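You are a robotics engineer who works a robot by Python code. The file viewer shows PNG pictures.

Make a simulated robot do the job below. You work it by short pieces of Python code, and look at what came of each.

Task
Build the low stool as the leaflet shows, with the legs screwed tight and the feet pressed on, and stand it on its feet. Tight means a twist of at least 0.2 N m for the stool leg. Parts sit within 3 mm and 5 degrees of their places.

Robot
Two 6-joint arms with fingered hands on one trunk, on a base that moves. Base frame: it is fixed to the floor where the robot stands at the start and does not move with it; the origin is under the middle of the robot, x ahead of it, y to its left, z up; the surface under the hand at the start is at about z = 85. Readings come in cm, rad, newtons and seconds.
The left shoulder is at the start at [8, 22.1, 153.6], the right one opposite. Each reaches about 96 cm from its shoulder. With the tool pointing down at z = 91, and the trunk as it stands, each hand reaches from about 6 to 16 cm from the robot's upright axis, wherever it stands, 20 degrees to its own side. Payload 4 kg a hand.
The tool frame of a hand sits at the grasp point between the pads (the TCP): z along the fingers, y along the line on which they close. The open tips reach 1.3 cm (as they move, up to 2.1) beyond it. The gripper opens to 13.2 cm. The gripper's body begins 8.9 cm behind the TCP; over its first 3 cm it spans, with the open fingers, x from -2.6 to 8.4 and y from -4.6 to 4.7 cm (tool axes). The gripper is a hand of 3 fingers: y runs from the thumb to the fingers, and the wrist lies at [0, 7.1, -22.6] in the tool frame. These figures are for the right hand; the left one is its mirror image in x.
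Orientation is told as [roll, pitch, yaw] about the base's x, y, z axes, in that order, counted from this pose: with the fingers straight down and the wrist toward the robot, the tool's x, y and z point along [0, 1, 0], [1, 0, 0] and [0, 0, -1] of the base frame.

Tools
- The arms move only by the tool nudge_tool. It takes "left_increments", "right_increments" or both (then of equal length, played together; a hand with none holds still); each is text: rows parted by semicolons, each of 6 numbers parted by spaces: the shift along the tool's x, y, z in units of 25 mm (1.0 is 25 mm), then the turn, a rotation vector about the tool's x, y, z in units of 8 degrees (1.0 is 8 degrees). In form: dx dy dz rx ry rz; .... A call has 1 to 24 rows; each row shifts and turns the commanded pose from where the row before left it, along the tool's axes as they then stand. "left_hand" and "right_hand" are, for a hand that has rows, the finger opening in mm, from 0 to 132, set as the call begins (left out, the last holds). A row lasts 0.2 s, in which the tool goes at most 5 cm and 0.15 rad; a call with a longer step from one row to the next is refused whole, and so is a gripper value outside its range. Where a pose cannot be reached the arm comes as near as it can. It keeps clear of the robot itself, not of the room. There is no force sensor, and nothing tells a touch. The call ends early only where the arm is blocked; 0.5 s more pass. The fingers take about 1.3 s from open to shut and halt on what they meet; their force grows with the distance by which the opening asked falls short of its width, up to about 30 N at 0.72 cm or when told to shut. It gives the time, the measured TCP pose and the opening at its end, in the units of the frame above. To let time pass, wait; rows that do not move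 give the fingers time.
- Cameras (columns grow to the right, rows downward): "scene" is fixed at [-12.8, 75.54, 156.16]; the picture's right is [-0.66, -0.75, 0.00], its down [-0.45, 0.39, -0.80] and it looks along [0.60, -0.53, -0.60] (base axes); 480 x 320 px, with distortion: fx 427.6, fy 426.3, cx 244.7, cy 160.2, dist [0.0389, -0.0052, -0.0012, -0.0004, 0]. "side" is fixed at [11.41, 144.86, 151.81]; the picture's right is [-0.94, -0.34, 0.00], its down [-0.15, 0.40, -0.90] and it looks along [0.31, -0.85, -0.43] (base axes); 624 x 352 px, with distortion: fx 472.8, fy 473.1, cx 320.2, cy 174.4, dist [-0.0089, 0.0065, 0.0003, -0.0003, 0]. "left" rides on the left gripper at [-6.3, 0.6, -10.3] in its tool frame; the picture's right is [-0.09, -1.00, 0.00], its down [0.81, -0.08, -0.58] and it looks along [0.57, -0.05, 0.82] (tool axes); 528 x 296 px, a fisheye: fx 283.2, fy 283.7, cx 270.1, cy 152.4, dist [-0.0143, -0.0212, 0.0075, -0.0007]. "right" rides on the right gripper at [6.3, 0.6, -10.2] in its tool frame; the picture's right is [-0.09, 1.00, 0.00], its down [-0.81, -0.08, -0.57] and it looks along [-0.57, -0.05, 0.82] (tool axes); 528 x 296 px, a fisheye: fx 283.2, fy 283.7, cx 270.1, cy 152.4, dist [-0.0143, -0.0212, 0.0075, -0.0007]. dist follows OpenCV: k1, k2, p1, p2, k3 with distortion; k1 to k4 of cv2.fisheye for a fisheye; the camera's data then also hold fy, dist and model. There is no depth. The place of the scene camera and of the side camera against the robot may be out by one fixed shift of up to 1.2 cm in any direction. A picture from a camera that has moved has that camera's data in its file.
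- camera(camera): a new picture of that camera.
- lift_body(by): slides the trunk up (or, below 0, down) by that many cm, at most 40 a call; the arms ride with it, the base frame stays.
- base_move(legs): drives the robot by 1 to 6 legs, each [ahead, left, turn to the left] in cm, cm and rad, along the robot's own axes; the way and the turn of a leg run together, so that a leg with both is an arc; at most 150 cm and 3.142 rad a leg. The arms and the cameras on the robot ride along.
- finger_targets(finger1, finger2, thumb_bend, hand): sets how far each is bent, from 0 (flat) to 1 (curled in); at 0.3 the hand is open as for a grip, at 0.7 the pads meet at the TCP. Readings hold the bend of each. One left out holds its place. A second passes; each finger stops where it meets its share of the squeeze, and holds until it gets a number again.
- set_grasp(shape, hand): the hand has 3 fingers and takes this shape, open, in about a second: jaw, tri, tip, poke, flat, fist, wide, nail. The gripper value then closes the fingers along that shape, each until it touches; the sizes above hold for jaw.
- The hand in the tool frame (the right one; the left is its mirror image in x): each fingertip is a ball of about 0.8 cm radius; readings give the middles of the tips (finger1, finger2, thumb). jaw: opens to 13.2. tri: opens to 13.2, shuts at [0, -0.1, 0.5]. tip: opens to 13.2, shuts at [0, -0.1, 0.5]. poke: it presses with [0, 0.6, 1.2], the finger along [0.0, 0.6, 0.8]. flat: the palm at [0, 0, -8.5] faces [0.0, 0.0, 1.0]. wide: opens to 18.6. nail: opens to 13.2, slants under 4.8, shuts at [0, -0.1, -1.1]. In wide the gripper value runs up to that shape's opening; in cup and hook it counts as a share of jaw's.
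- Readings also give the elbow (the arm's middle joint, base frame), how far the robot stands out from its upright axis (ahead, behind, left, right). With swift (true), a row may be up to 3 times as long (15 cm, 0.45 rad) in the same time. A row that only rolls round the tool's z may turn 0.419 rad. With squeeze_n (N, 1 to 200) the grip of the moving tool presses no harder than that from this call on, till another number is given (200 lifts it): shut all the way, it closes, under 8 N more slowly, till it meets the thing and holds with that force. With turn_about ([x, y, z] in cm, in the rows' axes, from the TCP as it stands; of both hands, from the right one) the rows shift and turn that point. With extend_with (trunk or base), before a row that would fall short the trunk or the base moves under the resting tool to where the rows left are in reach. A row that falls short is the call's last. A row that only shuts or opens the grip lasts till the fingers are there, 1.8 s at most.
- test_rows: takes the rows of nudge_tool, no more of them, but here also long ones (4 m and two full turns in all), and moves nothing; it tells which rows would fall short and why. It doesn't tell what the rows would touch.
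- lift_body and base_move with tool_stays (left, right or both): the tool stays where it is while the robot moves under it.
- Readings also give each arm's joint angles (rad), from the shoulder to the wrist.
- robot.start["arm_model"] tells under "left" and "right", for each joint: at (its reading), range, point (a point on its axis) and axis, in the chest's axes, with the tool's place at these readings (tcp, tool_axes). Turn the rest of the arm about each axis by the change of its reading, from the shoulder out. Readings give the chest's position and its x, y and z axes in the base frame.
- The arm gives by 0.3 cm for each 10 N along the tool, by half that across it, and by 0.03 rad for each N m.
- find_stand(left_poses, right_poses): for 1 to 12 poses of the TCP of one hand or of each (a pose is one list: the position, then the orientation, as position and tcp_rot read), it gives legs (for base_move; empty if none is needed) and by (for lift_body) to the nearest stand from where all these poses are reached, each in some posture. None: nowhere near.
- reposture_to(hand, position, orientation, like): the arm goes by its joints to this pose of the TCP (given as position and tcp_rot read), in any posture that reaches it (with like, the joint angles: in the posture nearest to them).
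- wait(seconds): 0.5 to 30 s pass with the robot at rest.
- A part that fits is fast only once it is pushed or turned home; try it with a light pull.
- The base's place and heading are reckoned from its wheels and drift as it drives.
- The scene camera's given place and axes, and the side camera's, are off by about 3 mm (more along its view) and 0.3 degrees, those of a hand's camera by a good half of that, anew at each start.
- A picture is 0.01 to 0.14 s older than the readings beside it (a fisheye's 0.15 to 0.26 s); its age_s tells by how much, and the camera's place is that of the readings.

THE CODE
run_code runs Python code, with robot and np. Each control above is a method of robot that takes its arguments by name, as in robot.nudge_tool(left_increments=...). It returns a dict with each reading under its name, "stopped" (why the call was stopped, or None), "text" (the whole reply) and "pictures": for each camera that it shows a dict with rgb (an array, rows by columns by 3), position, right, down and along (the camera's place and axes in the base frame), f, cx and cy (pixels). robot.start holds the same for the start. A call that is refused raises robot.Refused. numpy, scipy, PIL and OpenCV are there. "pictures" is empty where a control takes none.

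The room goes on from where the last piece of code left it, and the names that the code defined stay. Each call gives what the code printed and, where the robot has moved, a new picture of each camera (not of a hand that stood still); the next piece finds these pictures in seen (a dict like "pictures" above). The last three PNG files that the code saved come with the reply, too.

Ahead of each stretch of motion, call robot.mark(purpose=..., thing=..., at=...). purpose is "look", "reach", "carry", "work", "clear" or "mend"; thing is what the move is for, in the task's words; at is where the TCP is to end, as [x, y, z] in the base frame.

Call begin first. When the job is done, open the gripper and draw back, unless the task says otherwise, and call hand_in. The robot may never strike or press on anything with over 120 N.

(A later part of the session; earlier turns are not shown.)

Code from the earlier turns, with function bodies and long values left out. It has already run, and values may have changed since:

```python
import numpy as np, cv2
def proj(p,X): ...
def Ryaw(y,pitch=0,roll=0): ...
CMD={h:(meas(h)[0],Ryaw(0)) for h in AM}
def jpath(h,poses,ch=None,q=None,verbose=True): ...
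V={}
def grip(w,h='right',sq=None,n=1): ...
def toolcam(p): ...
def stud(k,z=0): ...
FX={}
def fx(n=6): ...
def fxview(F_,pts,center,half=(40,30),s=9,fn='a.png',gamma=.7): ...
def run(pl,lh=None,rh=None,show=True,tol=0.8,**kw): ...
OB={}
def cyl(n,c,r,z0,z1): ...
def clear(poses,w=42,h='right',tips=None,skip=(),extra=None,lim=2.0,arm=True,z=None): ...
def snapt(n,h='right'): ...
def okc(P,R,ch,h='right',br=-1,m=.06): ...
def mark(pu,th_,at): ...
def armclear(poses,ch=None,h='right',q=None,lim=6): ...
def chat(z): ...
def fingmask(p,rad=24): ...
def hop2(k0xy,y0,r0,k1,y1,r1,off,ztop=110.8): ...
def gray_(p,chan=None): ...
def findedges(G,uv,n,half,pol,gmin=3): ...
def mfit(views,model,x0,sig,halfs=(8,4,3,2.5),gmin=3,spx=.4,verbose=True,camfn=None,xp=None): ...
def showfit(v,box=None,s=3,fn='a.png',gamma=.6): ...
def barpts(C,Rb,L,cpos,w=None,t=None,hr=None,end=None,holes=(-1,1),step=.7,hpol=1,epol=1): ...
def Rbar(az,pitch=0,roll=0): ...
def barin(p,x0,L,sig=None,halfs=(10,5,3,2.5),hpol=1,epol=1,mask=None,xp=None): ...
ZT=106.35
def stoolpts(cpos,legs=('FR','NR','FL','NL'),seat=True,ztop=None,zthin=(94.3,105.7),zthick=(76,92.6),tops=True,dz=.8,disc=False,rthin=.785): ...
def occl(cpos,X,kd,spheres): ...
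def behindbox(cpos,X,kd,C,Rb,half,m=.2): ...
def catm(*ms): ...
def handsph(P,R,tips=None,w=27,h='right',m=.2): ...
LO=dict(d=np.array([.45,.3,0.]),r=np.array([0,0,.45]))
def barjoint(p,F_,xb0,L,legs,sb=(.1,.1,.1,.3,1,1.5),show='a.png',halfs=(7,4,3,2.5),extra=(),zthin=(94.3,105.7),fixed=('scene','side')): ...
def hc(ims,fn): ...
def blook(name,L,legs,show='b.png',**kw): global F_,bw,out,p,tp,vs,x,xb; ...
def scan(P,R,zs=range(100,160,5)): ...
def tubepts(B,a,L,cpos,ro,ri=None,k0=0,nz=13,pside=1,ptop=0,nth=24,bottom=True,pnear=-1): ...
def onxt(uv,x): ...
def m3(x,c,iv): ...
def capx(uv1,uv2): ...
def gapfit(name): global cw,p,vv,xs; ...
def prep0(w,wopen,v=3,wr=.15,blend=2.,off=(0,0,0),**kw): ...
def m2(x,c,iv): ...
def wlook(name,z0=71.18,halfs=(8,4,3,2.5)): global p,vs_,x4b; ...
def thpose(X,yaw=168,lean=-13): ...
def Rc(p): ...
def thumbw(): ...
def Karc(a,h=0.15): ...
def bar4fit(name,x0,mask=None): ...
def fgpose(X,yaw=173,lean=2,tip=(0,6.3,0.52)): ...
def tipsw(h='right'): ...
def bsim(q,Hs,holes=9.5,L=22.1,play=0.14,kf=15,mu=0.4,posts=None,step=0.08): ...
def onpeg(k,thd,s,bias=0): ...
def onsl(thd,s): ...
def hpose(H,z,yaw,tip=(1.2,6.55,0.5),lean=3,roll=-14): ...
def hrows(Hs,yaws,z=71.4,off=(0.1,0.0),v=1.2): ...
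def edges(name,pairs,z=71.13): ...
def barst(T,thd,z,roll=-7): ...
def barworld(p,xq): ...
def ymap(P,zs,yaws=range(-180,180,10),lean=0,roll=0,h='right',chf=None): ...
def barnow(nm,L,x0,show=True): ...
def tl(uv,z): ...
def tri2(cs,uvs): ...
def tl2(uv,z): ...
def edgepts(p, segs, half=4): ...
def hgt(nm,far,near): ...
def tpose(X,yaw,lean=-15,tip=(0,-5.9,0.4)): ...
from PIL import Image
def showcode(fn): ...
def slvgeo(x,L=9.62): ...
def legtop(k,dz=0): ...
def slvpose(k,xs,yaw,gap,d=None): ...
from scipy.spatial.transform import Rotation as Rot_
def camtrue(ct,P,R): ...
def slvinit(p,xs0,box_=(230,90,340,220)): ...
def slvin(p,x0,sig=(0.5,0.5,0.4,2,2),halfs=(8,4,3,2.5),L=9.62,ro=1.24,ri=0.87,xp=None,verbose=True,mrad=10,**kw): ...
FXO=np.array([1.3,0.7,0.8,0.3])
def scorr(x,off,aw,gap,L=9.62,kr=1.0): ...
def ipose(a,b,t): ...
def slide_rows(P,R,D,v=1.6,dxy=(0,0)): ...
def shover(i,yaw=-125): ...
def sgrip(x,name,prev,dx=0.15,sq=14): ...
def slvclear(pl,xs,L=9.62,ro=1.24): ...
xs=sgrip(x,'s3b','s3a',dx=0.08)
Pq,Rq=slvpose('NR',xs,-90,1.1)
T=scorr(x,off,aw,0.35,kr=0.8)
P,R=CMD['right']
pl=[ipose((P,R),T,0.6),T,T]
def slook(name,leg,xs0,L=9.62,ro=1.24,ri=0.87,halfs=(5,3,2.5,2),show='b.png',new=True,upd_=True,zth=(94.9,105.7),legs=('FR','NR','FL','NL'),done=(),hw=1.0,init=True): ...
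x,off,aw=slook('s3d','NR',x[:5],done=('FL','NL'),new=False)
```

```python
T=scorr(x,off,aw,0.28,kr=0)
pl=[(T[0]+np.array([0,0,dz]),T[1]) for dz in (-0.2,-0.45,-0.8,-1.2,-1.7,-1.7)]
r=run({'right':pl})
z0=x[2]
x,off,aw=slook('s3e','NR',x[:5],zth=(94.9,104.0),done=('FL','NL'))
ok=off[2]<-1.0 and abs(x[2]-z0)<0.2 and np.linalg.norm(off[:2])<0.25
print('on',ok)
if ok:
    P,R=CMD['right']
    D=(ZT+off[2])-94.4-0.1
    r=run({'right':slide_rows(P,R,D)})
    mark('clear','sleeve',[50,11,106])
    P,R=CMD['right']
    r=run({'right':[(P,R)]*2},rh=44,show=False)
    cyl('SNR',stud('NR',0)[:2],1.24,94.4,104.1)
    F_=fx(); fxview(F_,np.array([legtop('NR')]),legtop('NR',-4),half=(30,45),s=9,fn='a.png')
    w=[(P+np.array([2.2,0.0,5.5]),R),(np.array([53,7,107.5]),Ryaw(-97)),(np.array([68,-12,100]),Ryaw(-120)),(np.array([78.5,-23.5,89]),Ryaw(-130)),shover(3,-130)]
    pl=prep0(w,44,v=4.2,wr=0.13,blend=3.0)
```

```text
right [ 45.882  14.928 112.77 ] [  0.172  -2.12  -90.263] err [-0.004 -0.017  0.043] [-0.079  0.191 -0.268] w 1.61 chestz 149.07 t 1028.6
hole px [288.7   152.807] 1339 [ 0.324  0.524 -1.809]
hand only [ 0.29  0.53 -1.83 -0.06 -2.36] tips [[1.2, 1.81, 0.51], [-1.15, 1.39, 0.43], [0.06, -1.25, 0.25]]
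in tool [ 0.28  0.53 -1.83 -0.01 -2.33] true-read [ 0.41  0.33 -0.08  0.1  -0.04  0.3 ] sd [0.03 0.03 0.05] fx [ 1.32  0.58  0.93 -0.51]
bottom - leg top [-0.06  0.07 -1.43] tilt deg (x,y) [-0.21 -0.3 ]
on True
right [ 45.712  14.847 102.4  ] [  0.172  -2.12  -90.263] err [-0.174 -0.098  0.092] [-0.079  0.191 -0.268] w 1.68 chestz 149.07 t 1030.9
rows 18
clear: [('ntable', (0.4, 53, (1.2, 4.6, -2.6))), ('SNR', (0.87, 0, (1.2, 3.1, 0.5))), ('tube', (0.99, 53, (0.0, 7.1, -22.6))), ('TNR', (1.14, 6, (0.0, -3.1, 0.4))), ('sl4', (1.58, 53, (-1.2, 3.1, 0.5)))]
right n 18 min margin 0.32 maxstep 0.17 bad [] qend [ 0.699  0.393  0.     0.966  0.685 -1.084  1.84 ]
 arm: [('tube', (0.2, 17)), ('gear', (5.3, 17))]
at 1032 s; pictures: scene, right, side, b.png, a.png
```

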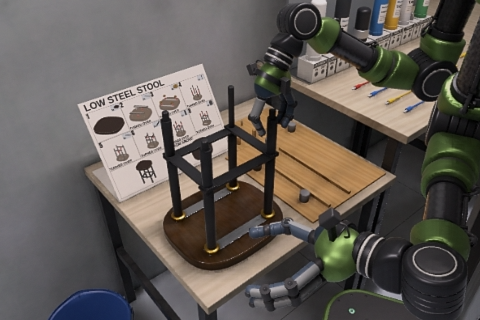

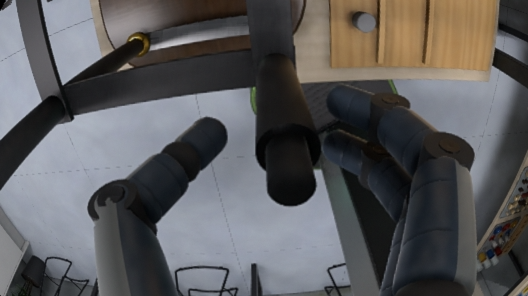

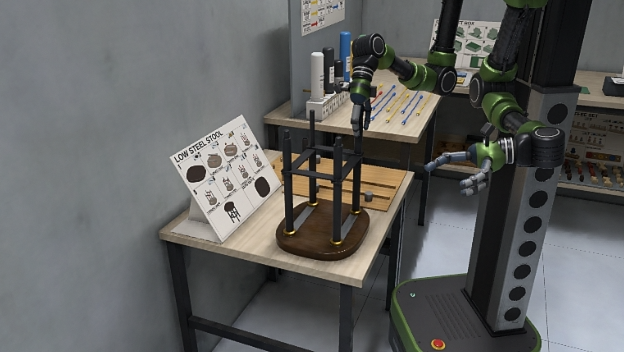

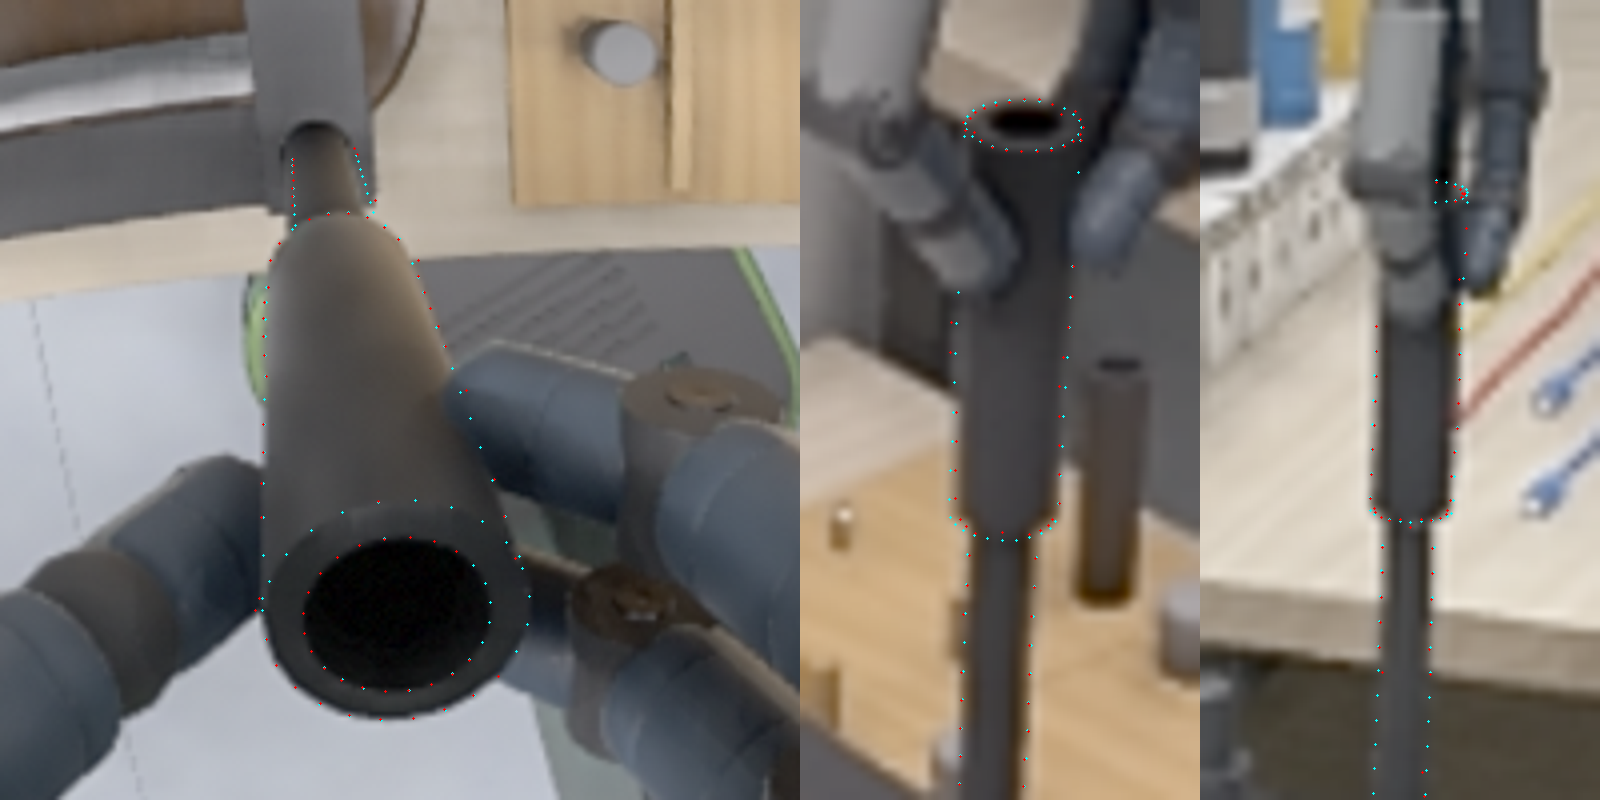

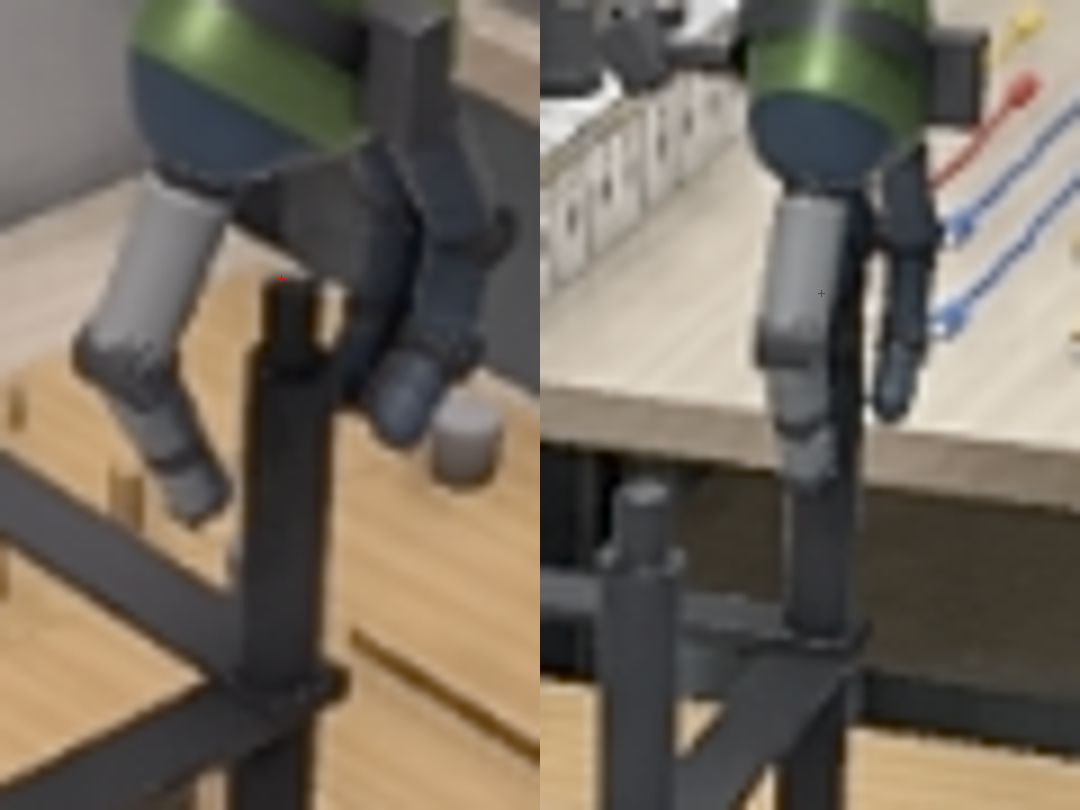

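```python
import io,contextlib
def qclear(pl,w,**kw):
    with contextlib.redirect_stdout(io.StringIO()):
        c=clear(pl,w,'right',lim=6,**kw)
    return {k:round(v[0],1) for k,v in c.items()}
def qarm(pl,ch):
    f_=io.StringIO()
    with contextlib.redirect_stdout(f_):
        try: armclear(pl,ch)
        except Exception as e: print('x',e)
    return f_.getvalue().strip()
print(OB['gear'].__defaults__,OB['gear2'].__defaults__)
for ch in (149,144,140):
  for yaw in (-175,-165,-155,-145,-135,-120,-90,-60,-45,-30):
    pl_=[(np.array([79.5,-24.6,z]),Ryaw(yaw)) for z in (78.4,80.5,82.6,86)]
    q=okc(pl_[0][0],pl_[0][1],chat(ch))
    if q is None: continue
    c=qclear(pl_,40,skip=('sl4','foot4','tray','table','tray1'))
    print(ch,yaw,c)
```

```text
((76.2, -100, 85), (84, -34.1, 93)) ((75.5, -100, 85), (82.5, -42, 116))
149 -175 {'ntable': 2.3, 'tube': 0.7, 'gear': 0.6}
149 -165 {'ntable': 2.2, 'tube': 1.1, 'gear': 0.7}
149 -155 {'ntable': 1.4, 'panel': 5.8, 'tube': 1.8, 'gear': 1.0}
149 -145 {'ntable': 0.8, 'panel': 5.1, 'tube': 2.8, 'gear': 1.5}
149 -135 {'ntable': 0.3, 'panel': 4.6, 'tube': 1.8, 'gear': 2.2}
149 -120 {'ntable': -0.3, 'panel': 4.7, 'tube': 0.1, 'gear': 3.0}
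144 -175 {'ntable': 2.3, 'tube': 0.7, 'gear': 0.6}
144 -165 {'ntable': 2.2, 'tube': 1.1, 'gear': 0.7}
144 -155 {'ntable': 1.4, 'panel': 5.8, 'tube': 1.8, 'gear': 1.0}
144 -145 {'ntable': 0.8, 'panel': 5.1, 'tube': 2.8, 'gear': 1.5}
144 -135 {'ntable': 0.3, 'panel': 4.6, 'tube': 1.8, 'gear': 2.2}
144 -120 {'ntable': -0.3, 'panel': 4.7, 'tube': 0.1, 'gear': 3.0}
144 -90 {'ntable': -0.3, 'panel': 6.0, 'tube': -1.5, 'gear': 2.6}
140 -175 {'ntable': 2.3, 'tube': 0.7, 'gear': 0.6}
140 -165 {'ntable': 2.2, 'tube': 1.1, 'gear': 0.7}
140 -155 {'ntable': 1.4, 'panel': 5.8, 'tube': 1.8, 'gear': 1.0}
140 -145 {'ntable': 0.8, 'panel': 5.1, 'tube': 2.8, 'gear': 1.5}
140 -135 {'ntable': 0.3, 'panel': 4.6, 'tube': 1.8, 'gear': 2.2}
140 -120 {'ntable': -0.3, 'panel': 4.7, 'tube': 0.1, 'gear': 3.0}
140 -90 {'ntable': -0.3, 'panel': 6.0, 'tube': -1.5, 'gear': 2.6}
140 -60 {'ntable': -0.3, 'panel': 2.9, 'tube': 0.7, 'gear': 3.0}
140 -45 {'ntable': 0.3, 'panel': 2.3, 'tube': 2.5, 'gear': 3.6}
at 1032 s; pictures: none, as the robot has not moved
```

```python
for yaw in (-170,-160,-150,-140):
  for lean,roll in ((0,8),(0,12),(-5,10),(5,10),(-8,8),(8,8)):
    pl_=[(np.array([79.5,-24.6,z]),Ryaw(yaw,lean,roll)) for z in (78.4,80.5,82.6,86)]
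    q=okc(pl_[0][0],pl_[0][1],chat(149),m=0.08)
    c=qclear(pl_,40,skip=('sl4','foot4','tray','table','tray1'))
    print(yaw,lean,roll,q is not None,c,np.round(-pl_[0][1][:,2],2), qarm(pl_,chat(149)) if q is not None else '')
```

```text
-170 0 8 True {'ntable': 3.0, 'tube': 2.4, 'gear': 2.2} [-0.02  0.14  0.99] arm: []
-170 0 12 False {'ntable': 3.1, 'tube': 3.2, 'gear': 3.0} [-0.04  0.2   0.98] 
-170 -5 10 True {'ntable': 3.1, 'tube': 3.1, 'gear': 2.8} [0.05 0.19 0.98] arm: []
-170 5 10 True {'ntable': 3.1, 'tube': 2.5, 'gear': 2.4} [-0.11  0.16  0.98] arm: []
-170 -8 8 True {'ntable': 3.1, 'tube': 3.0, 'gear': 2.5} [0.11 0.16 0.98] arm: []
-170 8 8 True {'ntable': 3.0, 'tube': 2.0, 'gear': 1.9} [-0.16  0.11  0.98] arm: []
-160 0 8 True {'ntable': 2.4, 'tube': 2.7, 'gear': 2.3} [-0.05  0.13  0.99] arm: []
-160 0 12 True {'ntable': 2.5, 'tube': 3.4, 'gear': 3.1} [-0.07  0.2   0.98] arm: []
-160 -5 10 True {'ntable': 2.5, 'tube': 3.6, 'gear': 3.1} [0.02 0.19 0.98] arm: []
-160 5 10 True {'ntable': 2.4, 'tube': 2.5, 'gear': 2.4} [-0.14  0.13  0.98] arm: []
-160 -8 8 True {'ntable': 2.5, 'tube': 3.7, 'gear': 2.9} [0.08 0.18 0.98] arm: []
-160 8 8 True {'ntable': 2.2, 'tube': 1.9, 'gear': 1.8} [-0.18  0.08  0.98] arm: [('gear', (5.7, 0))]
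-150 0 8 True {'ntable': 1.6, 'tube': 3.2, 'gear': 2.6} [-0.07  0.12  0.99] arm: [('tube', (5.7, 0)), ('gear', (5.8, 0))]
-150 0 12 True {'ntable': 1.9, 'tube': 3.8, 'gear': 3.4} [-0.1   0.18  0.98] arm: []
-150 -5 10 True {'ntable': 1.9, 'tube': 4.3, 'gear': 3.5} [-0.01  0.19  0.98] arm: []
-150 5 10 True {'ntable': 1.6, 'tube': 2.7, 'gear': 2.5} [-0.16  0.11  0.98] arm: [('gear', (5.6, 0))]
-150 -8 8 True {'ntable': 1.9, 'tube': 4.5, 'gear': 3.5} [0.05 0.19 0.98] arm: []
-150 8 8 True {'ntable': 1.4, 'tube': 2.0, 'gear': 1.8} [-0.19  0.05  0.98] arm: [('gear', (4.8, 0)), ('tube', (5.4, 3))]
-140 0 8 True {'ntable': 1.0, 'tube': 3.9, 'gear': 3.1} [-0.09  0.11  0.99] arm: [('tube', (4.7, 0)), ('gear', (5.2, 0))]
-140 0 12 True {'ntable': 1.2, 'tube': 4.3, 'gear': 3.7} [-0.13  0.16  0.98] arm: []
-140 -5 10 True {'ntable': 1.4, 'tube': 5.1, 'gear': 4.1} [-0.05  0.19  0.98] arm: [('tube', (5.8, 0))]
-140 5 10 True {'ntable': 0.9, 'tube': 3.2, 'gear': 2.7} [-0.18  0.08  0.98] arm: [('gear', (4.8, 0)), ('tube', (5.1, 0))]
-140 -8 8 True {'ntable': 1.4, 'tube': 5.5, 'gear': 4.2} [0.02 0.2  0.98] arm: [('tube', (5.5, 3))]
-140 8 8 True {'ntable': 0.6, 'tube': 2.5, 'gear': 2.0} [-0.2   0.02  0.98] arm: [('gear', (3.8, 0)), ('tube', (4.3, 3)), ('ntable', (5.9, 0))]
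at 1032 s; pictures: none, as the robot has not moved
```

```python
mark('reach','sleeve',[79.5,-24.6,78.5])
P,R=CMD['right']
R4=Ryaw(-160,0,9)
H4=np.array([79.55+0.25,-24.55+0.15,82.6])-0.3*R4[:,1]
w=[(P+np.array([2.2,0.0,6.0]),R),(np.array([53,7,107.5]),Ryaw(-98)),(np.array([68,-11,100]),Ryaw(-130,0,4)),(np.array([78.5,-22.0,88.5]),Ryaw(-158,0,9)),(H4,R4)]
pl=prep0(w,42,v=4.0,wr=0.13,blend=3.0)
```

```text
rows 19
clear: [('SNR', (0.77, 0, (1.2, 3.0, 0.5))), ('TNR', (1.13, 6, (0.0, -3.0, 0.4))), ('sl4', (1.27, 56, (-1.2, 3.0, 0.5)))]
right n 19 min margin 0.32 maxstep 0.14 bad [] qend [ 0.57   0.266  0.     1.145  0.216 -0.725  2.569]
 arm: []
at 1032 s; pictures: none, as the robot has not moved
```

```python
r=run({'right':pl+[pl[-1]]},rh=42)
p=snapt('s4a')
P,R=p['tcp']
t0=R.T@(np.array([79.55,-24.55,80.2])-P); dn=R.T@np.array([0,0,-1.0])
x0=np.r_[t0,np.degrees(np.arctan(dn[0]/dn[2])),np.degrees(np.arctan(dn[1]/dn[2]))]; print(x0)
x,v=slvin(p,x0,halfs=(12,6,3,2.5))
Tp,B,a=slvgeo(x); print('top',P+R@Tp,'bot',P+R@B)
showfit(v,(200,20,340,180),5,'a.png')
```

```text
right [ 79.504 -24.284  82.49 ] [   9.225   -0.401 -160.278] err [-0.577  0.013 -0.11 ] [-0.348  0.301 -0.277] w 4.28 chestz 149.01 t 1037.2
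[-0.105  0.031  2.303 -9.225 -0.406]
x [-0.106  0.127  2.297 -9.097 -0.33 ] 
 sd [0.018 0.004 0.035 0.099 0.082] 
 [{0: (25, -0.12, 0.2), 1: (24, -0.0, 0.15), 2: (24, -0.03, 0.12), 3: (9, 0.01, 0.06)}]
top [ 79.459 -24.581  80.207] bot [ 79.454 -24.605  70.587]
at 1037 s; pictures: scene, right, side, a.png
```

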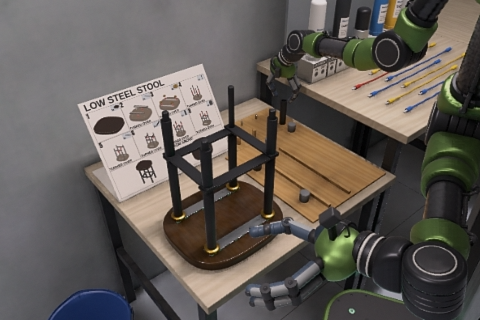

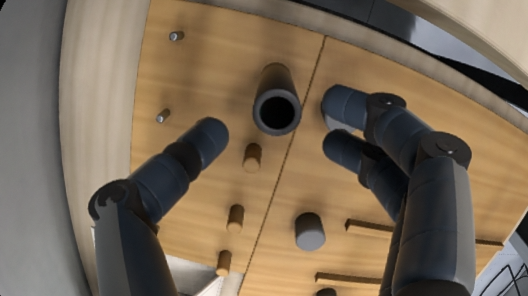

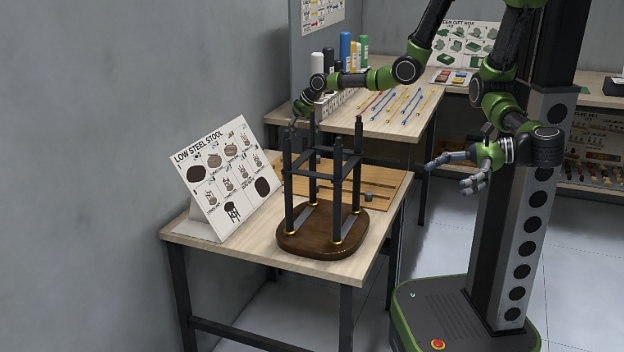

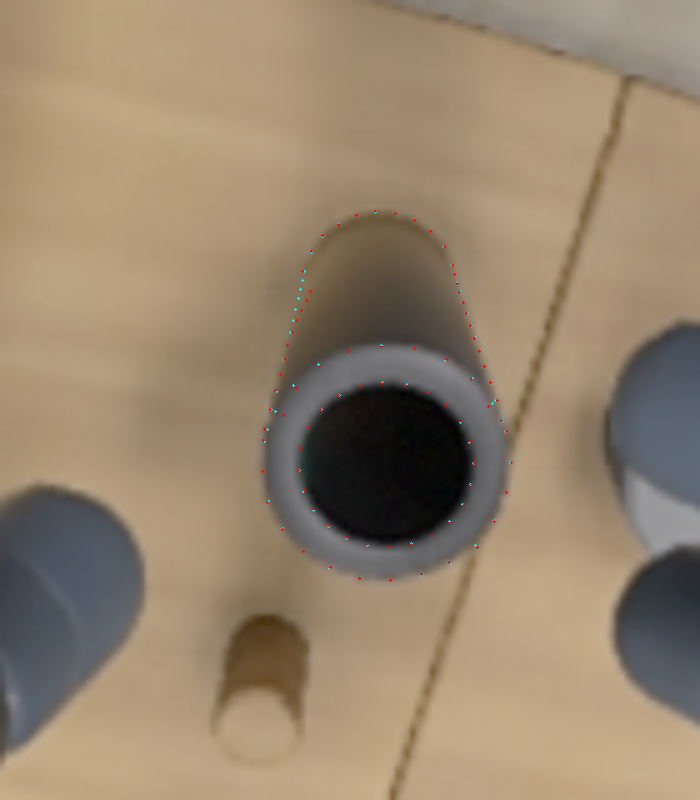

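```python
Pm,Rm=V['s4a']['tcp']; topw=Pm+Rm@Tp
tgt=topw-np.array([0,0,2.3])-Rm@np.array([0,0.3,0.45])
P,R=CMD['right']; d=tgt-Pm; print(d)
dxy=d*np.array([1,1,0]); T=P+d
pl=[(P+dxy*0.7+np.array([0,0,-0.7]),R),(P+dxy+np.array([0,0,-2.0]),R),(T+np.array([0,0,0.9]),R),(T+np.array([0,0,0.2]),R),(T,R)]
clear(pl,42,'right',lim=3)
r=run({'right':pl})
p=snapt('s4b0'); xg=np.array([0.36,0.3,-1.8,-9.1,-0.3])
x0,v=slvin(p,xg)
xc=x0[0]+(0.45-x0[2])*np.tan(np.radians(x0[3])); print('x at pads',xc)
if abs(xc)>0.22:
    P,R=CMD['right']; d=Rm@np.array([xc,0,0]); d[2]=0
    run({'right':[(P+d,R)]})
grip(0,'right',sq=14)
p=snapt('s4b'); print(p['tips'])
xs,v=slvin(p,slvinit(p,xg)); showfit(v,(180,20,380,250),4,'a.png')
del OB['sl4']
LO['d']=np.array([0.55,0.27,0.05])
Pq,Rq=slvpose('FR',xs,-102,1.1)
P,R=CMD['right']
w=[(P+np.array([0,0,6.5]),R),(np.array([76.5,-18,93]),Ryaw(-153,0,9)),(np.array([69,-2,110]),Ryaw(-122,0,9)),(Pq+np.array([1.5,-3.2,0.9]),Rq),(Pq+np.array([0,0,0.2]),Rq)]
pl=prep0(w,25,v=3.4,wr=0.13,blend=3); slvclear(pl,xs)
print([np.round(q[0],1) for q in pl[:4]])
```

```text
[ 0.215 -0.126 -4.141]
clear: [('sl4', (0.2, 1, (1.2, 3.0, 0.5))), ('ntable', (2.56, 1, (1.2, 4.2, -1.3))), ('gear', (2.71, 1, (6.9, 0.6, -11.2)))]
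right [ 79.945 -24.633  78.46 ] [   9.225   -0.401 -160.164] err [-0.352 -0.21   0.001] [-0.348  0.301 -0.163] w 4.28 chestz 149.01 t 1038.5
x [ 0.359  0.393 -1.656 -9.198 -0.405] 
 sd [0.013 0.003 0.018 0.082 0.074] 
 [{0: (26, -0.09, 0.3), 1: (24, -0.05, 0.13), 2: (24, -0.04, 0.08), 3: (9, 0.08, 0.14)}]
x at pads 0.017893307798913627
right [ 79.975 -24.593  78.44 ] [   9.225   -0.401 -160.164] err [-0.322 -0.17  -0.019] [-0.348  0.301 -0.163] w 1.81 chestz 149.01 t 1040.4
tips [[1.16, 1.58, 0.45], [-1.18, 1.51, 0.41], [0.06, -1.56, 0.28]] bend [0.65, 0.66, 0.65]
[[1.16, 1.58, 0.45], [-1.18, 1.51, 0.41], [0.06, -1.56, 0.28]]
hole px [282.404 153.298] 1290 [ 0.317  0.291 -1.8  ]
x [ 0.319  0.268 -1.849 -8.266 -0.554] 
 sd [0.014 0.004 0.02  0.08  0.074] 
 [{0: (15, -0.19, 0.34), 1: (21, -0.0, 0.12), 2: (21, -0.06, 0.08), 3: (9, 0.05, 0.07)}]
rows 20
clear: []
right n 20 min margin 0.24 maxstep 0.14 bad [] qend [-0.25   0.357  0.     2.033  0.272 -1.732  2.629]
 arm: []
held part clearance 1.21 (18, 'FR', np.float64(-2.2), np.float64(1.2))
[array([ 80.3, -24.4,  80.1]), array([ 80.3, -24.4,  82.8]), array([ 79.7, -23.5,  85.9]), array([ 78.6, -21.6,  88.4])]
at 1040 s; pictures: scene, right, side, a.png
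```

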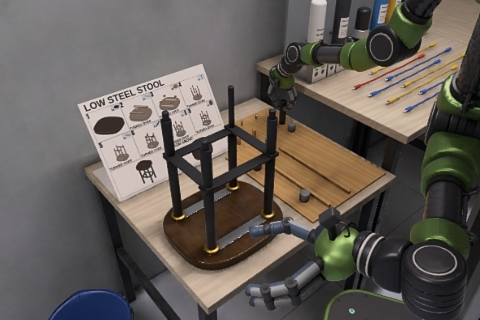

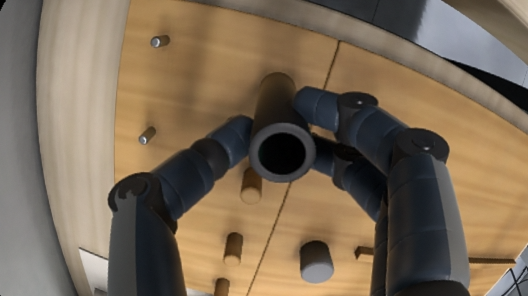

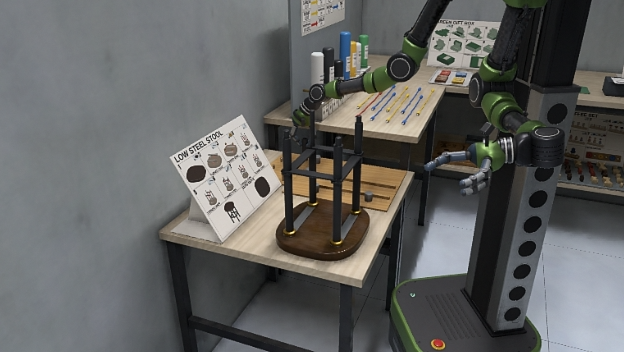

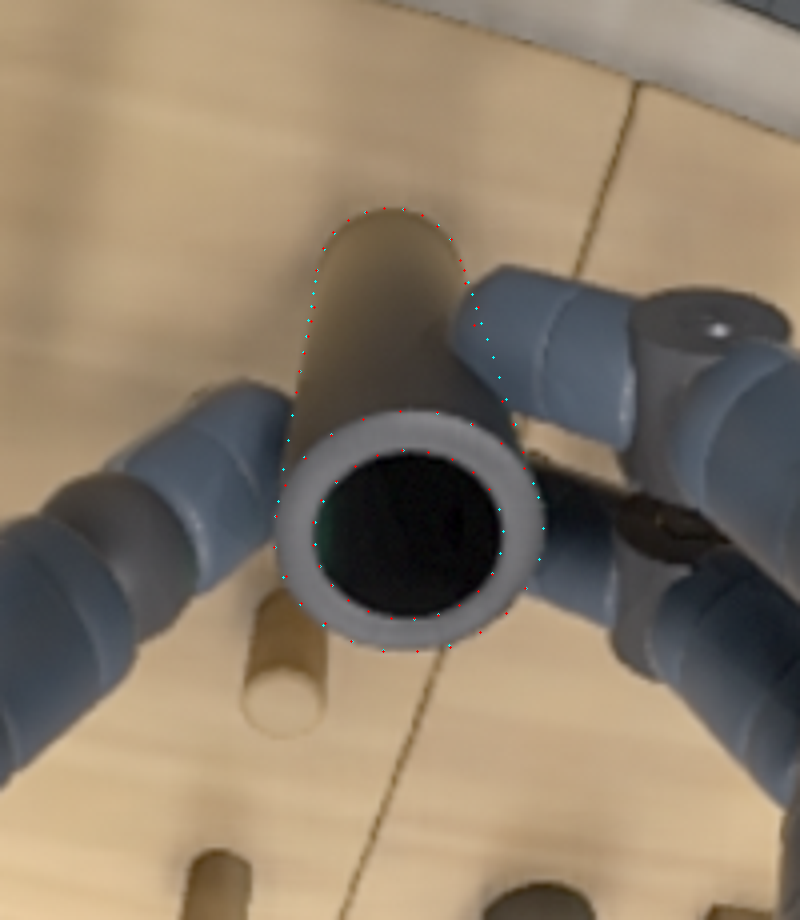

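```python
w[0]=(P+np.array([0,0,8.0]),R); w[1]=(np.array([76.5,-18,94.5]),Ryaw(-153,0,9))
pl=prep0(w,25,v=3.4,wr=0.13,blend=3); slvclear(pl,xs)
mark('carry','sleeve',list(np.round(Pq-np.array([0,0,13]),1)))
r=run({'right':pl+[pl[-1]]},rh=0,squeeze_n=15)
x,off,aw=slook('s4c','FR',xs,done=('FL','NL','NR'))
```

```text
rows 20
clear: []
right n 20 min margin 0.24 maxstep 0.14 bad [] qend [-0.25   0.357  0.     2.033  0.272 -1.732  2.629]
 arm: []
held part clearance 1.21 (18, 'FR', np.float64(-2.2), np.float64(1.2))
right [ 61.163  14.598 115.07 ] [   8.193   -0.516 -102.409] err [ 0.039 -0.11  -0.272] [ 0.039  0.036 -0.371] w 1.63 chestz 149.01 t 1045.9
hole px [278.641 153.609] 1359 [ 0.35   0.153 -1.849]
hand only [ 0.26  0.18 -1.83 -6.56 -0.39] tips [[1.2, 1.52, 0.49], [-1.2, 1.42, 0.48], [0.06, -1.56, 0.28]]
in tool [ 0.25  0.18 -1.82 -6.51 -0.38] true-read [ 0.61  0.34  0.09  0.01 -0.06  0.3 ] sd [0.03 0.03 0.05] fx [1.51 0.96 1.   0.03]
bottom - leg top [ 0.34 -0.02  1.03] tilt deg (x,y) [-1.68  0.48]
at 1046 s; pictures: scene, right, side, b.png
```

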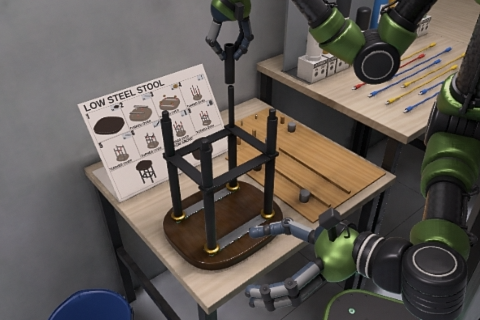

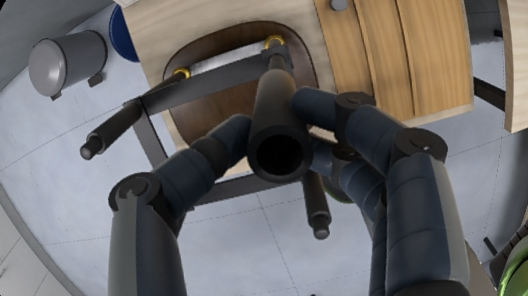

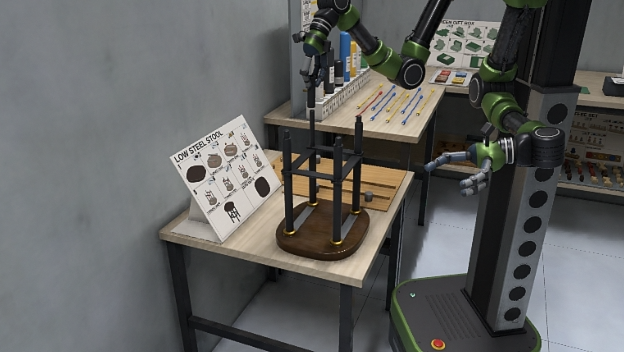

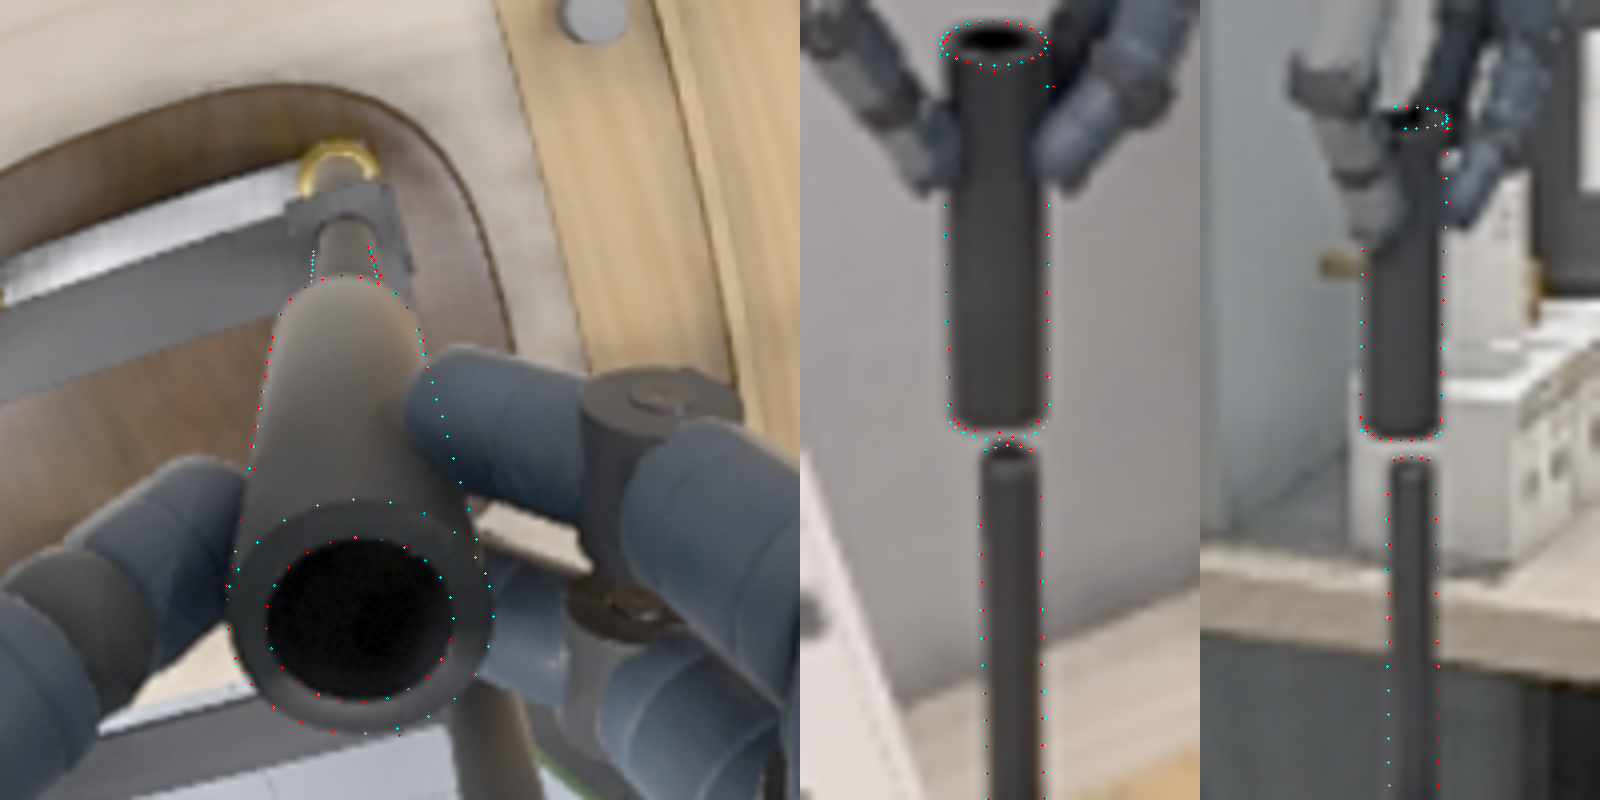

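```python
T=scorr(x,off,aw,0.35)
P,R=CMD['right']
r=run({'right':[ipose((P,R),T,0.6),T,T]})
x,off,aw=slook('s4d','FR',x[:5],done=('FL','NL','NR'))
```

```text
right [ 60.973  14.567 114.5  ] [   6.417   -0.688 -102.467] err [-0.041 -0.096 -0.165] [-0.239  0.127 -0.443] w 1.63 chestz 149.01 t 1046.7
hole px [278.453 153.582] 1318 [ 0.334  0.145 -1.824]
hand only [ 0.27  0.18 -1.86 -6.44 -0.37] tips [[1.2, 1.52, 0.49], [-1.2, 1.42, 0.48], [0.06, -1.56, 0.28]]
in tool [ 0.26  0.18 -1.85 -6.39 -0.36] true-read [ 0.71  0.22 -0.03 -0.   -0.06  0.3 ] sd [0.04 0.03 0.09] fx [ 1.5   0.63  1.   -0.22]
bottom - leg top [ 0.03 -0.16  0.37] tilt deg (x,y) [-0.02  0.33]
at 1047 s; pictures: scene, right, side, b.png
```

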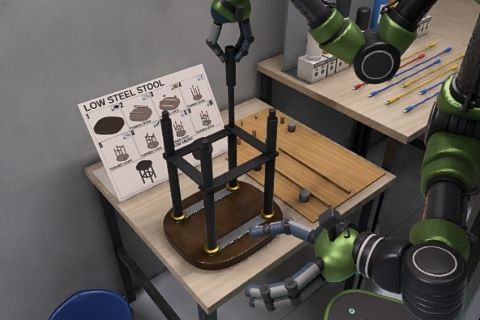

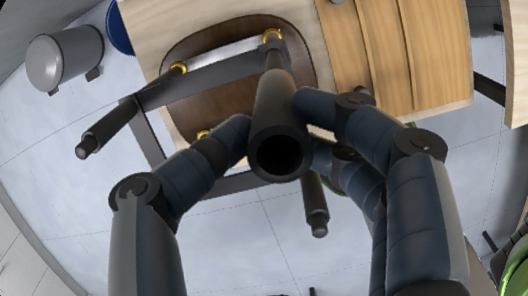

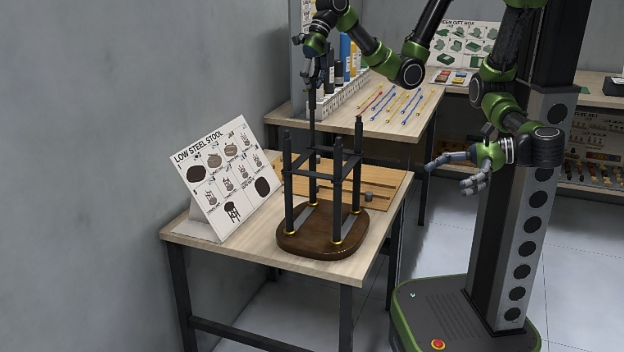

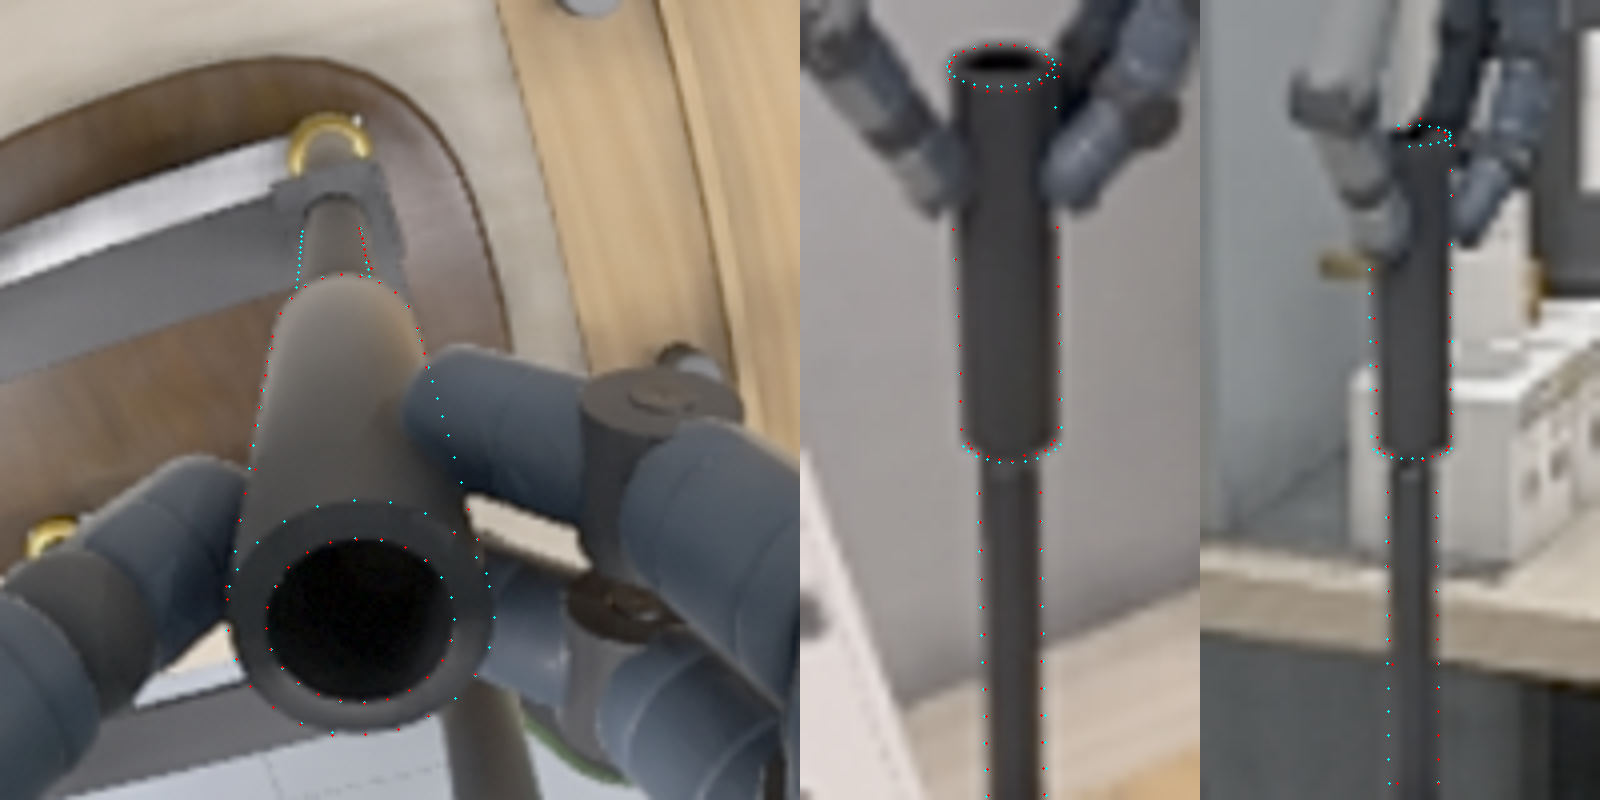

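```python
T=scorr(x,off*np.array([0.85,0.85,1]),aw,0.3,kr=0)
pl=[(T[0]+np.array([0,0,dz]),T[1]) for dz in (0,-0.2,-0.45,-0.8,-1.2,-1.7,-1.7)]
r=run({'right':pl})
z0=x[2]
x,off,aw=slook('s4e','FR',x[:5],zth=(94.9,104.0),done=('FL','NL','NR'))
ok=off[2]<-1.0 and abs(x[2]-z0)<0.2 and np.linalg.norm(off[:2])<0.25
print('on',ok)
if ok:
    P,R=CMD['right']
    D=(ZT+off[2])-94.4-0.1
    r=run({'right':slide_rows(P,R,D)})
    mark('clear','sleeve',[65,13,106])
    P,R=CMD['right']
    r=run({'right':[(P,R)]*2},rh=50,show=False)
    cyl('SFR',stud('FR',0)[:2],1.24,94.4,104.1)
    F_=fx(); fxview(F_,np.array([legtop('FR')]),legtop('FR',-4),half=(30,45),s=9,fn='a.png')
```

```text
right [ 60.942  14.957 112.84 ] [   6.532   -0.688 -102.467] err [-0.043  0.156 -0.055] [-0.263  0.015 -0.442] w 1.63 chestz 149.01 t 1048.2
hole px [277.184 155.2  ] 1290 [ 0.285  0.094 -1.851]
hand only [ 0.22  0.13 -1.87 -5.05  0.63] tips [[1.13, 1.52, 0.37], [-1.2, 1.42, 0.48], [-0.04, -1.65, 0.35]]
in tool [ 0.21  0.13 -1.87 -5.    0.64] true-read [ 0.64  0.05 -0.09 -0.07 -0.04  0.3 ] sd [0.03 0.03 0.09] fx [ 1.46  0.74  1.01 -0.23]
bottom - leg top [ 0.1  -0.1  -1.33] tilt deg (x,y) [-1.25  1.69]
on True
right [ 61.083  14.537 102.25 ] [   6.532   -0.63  -102.467] err [ 0.098 -0.264 -0.124] [-0.207  0.002 -0.442] w 1.84 chestz 149.01 t 1050.5
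at 1052 s; pictures: scene, right, side, b.png, a.png
```

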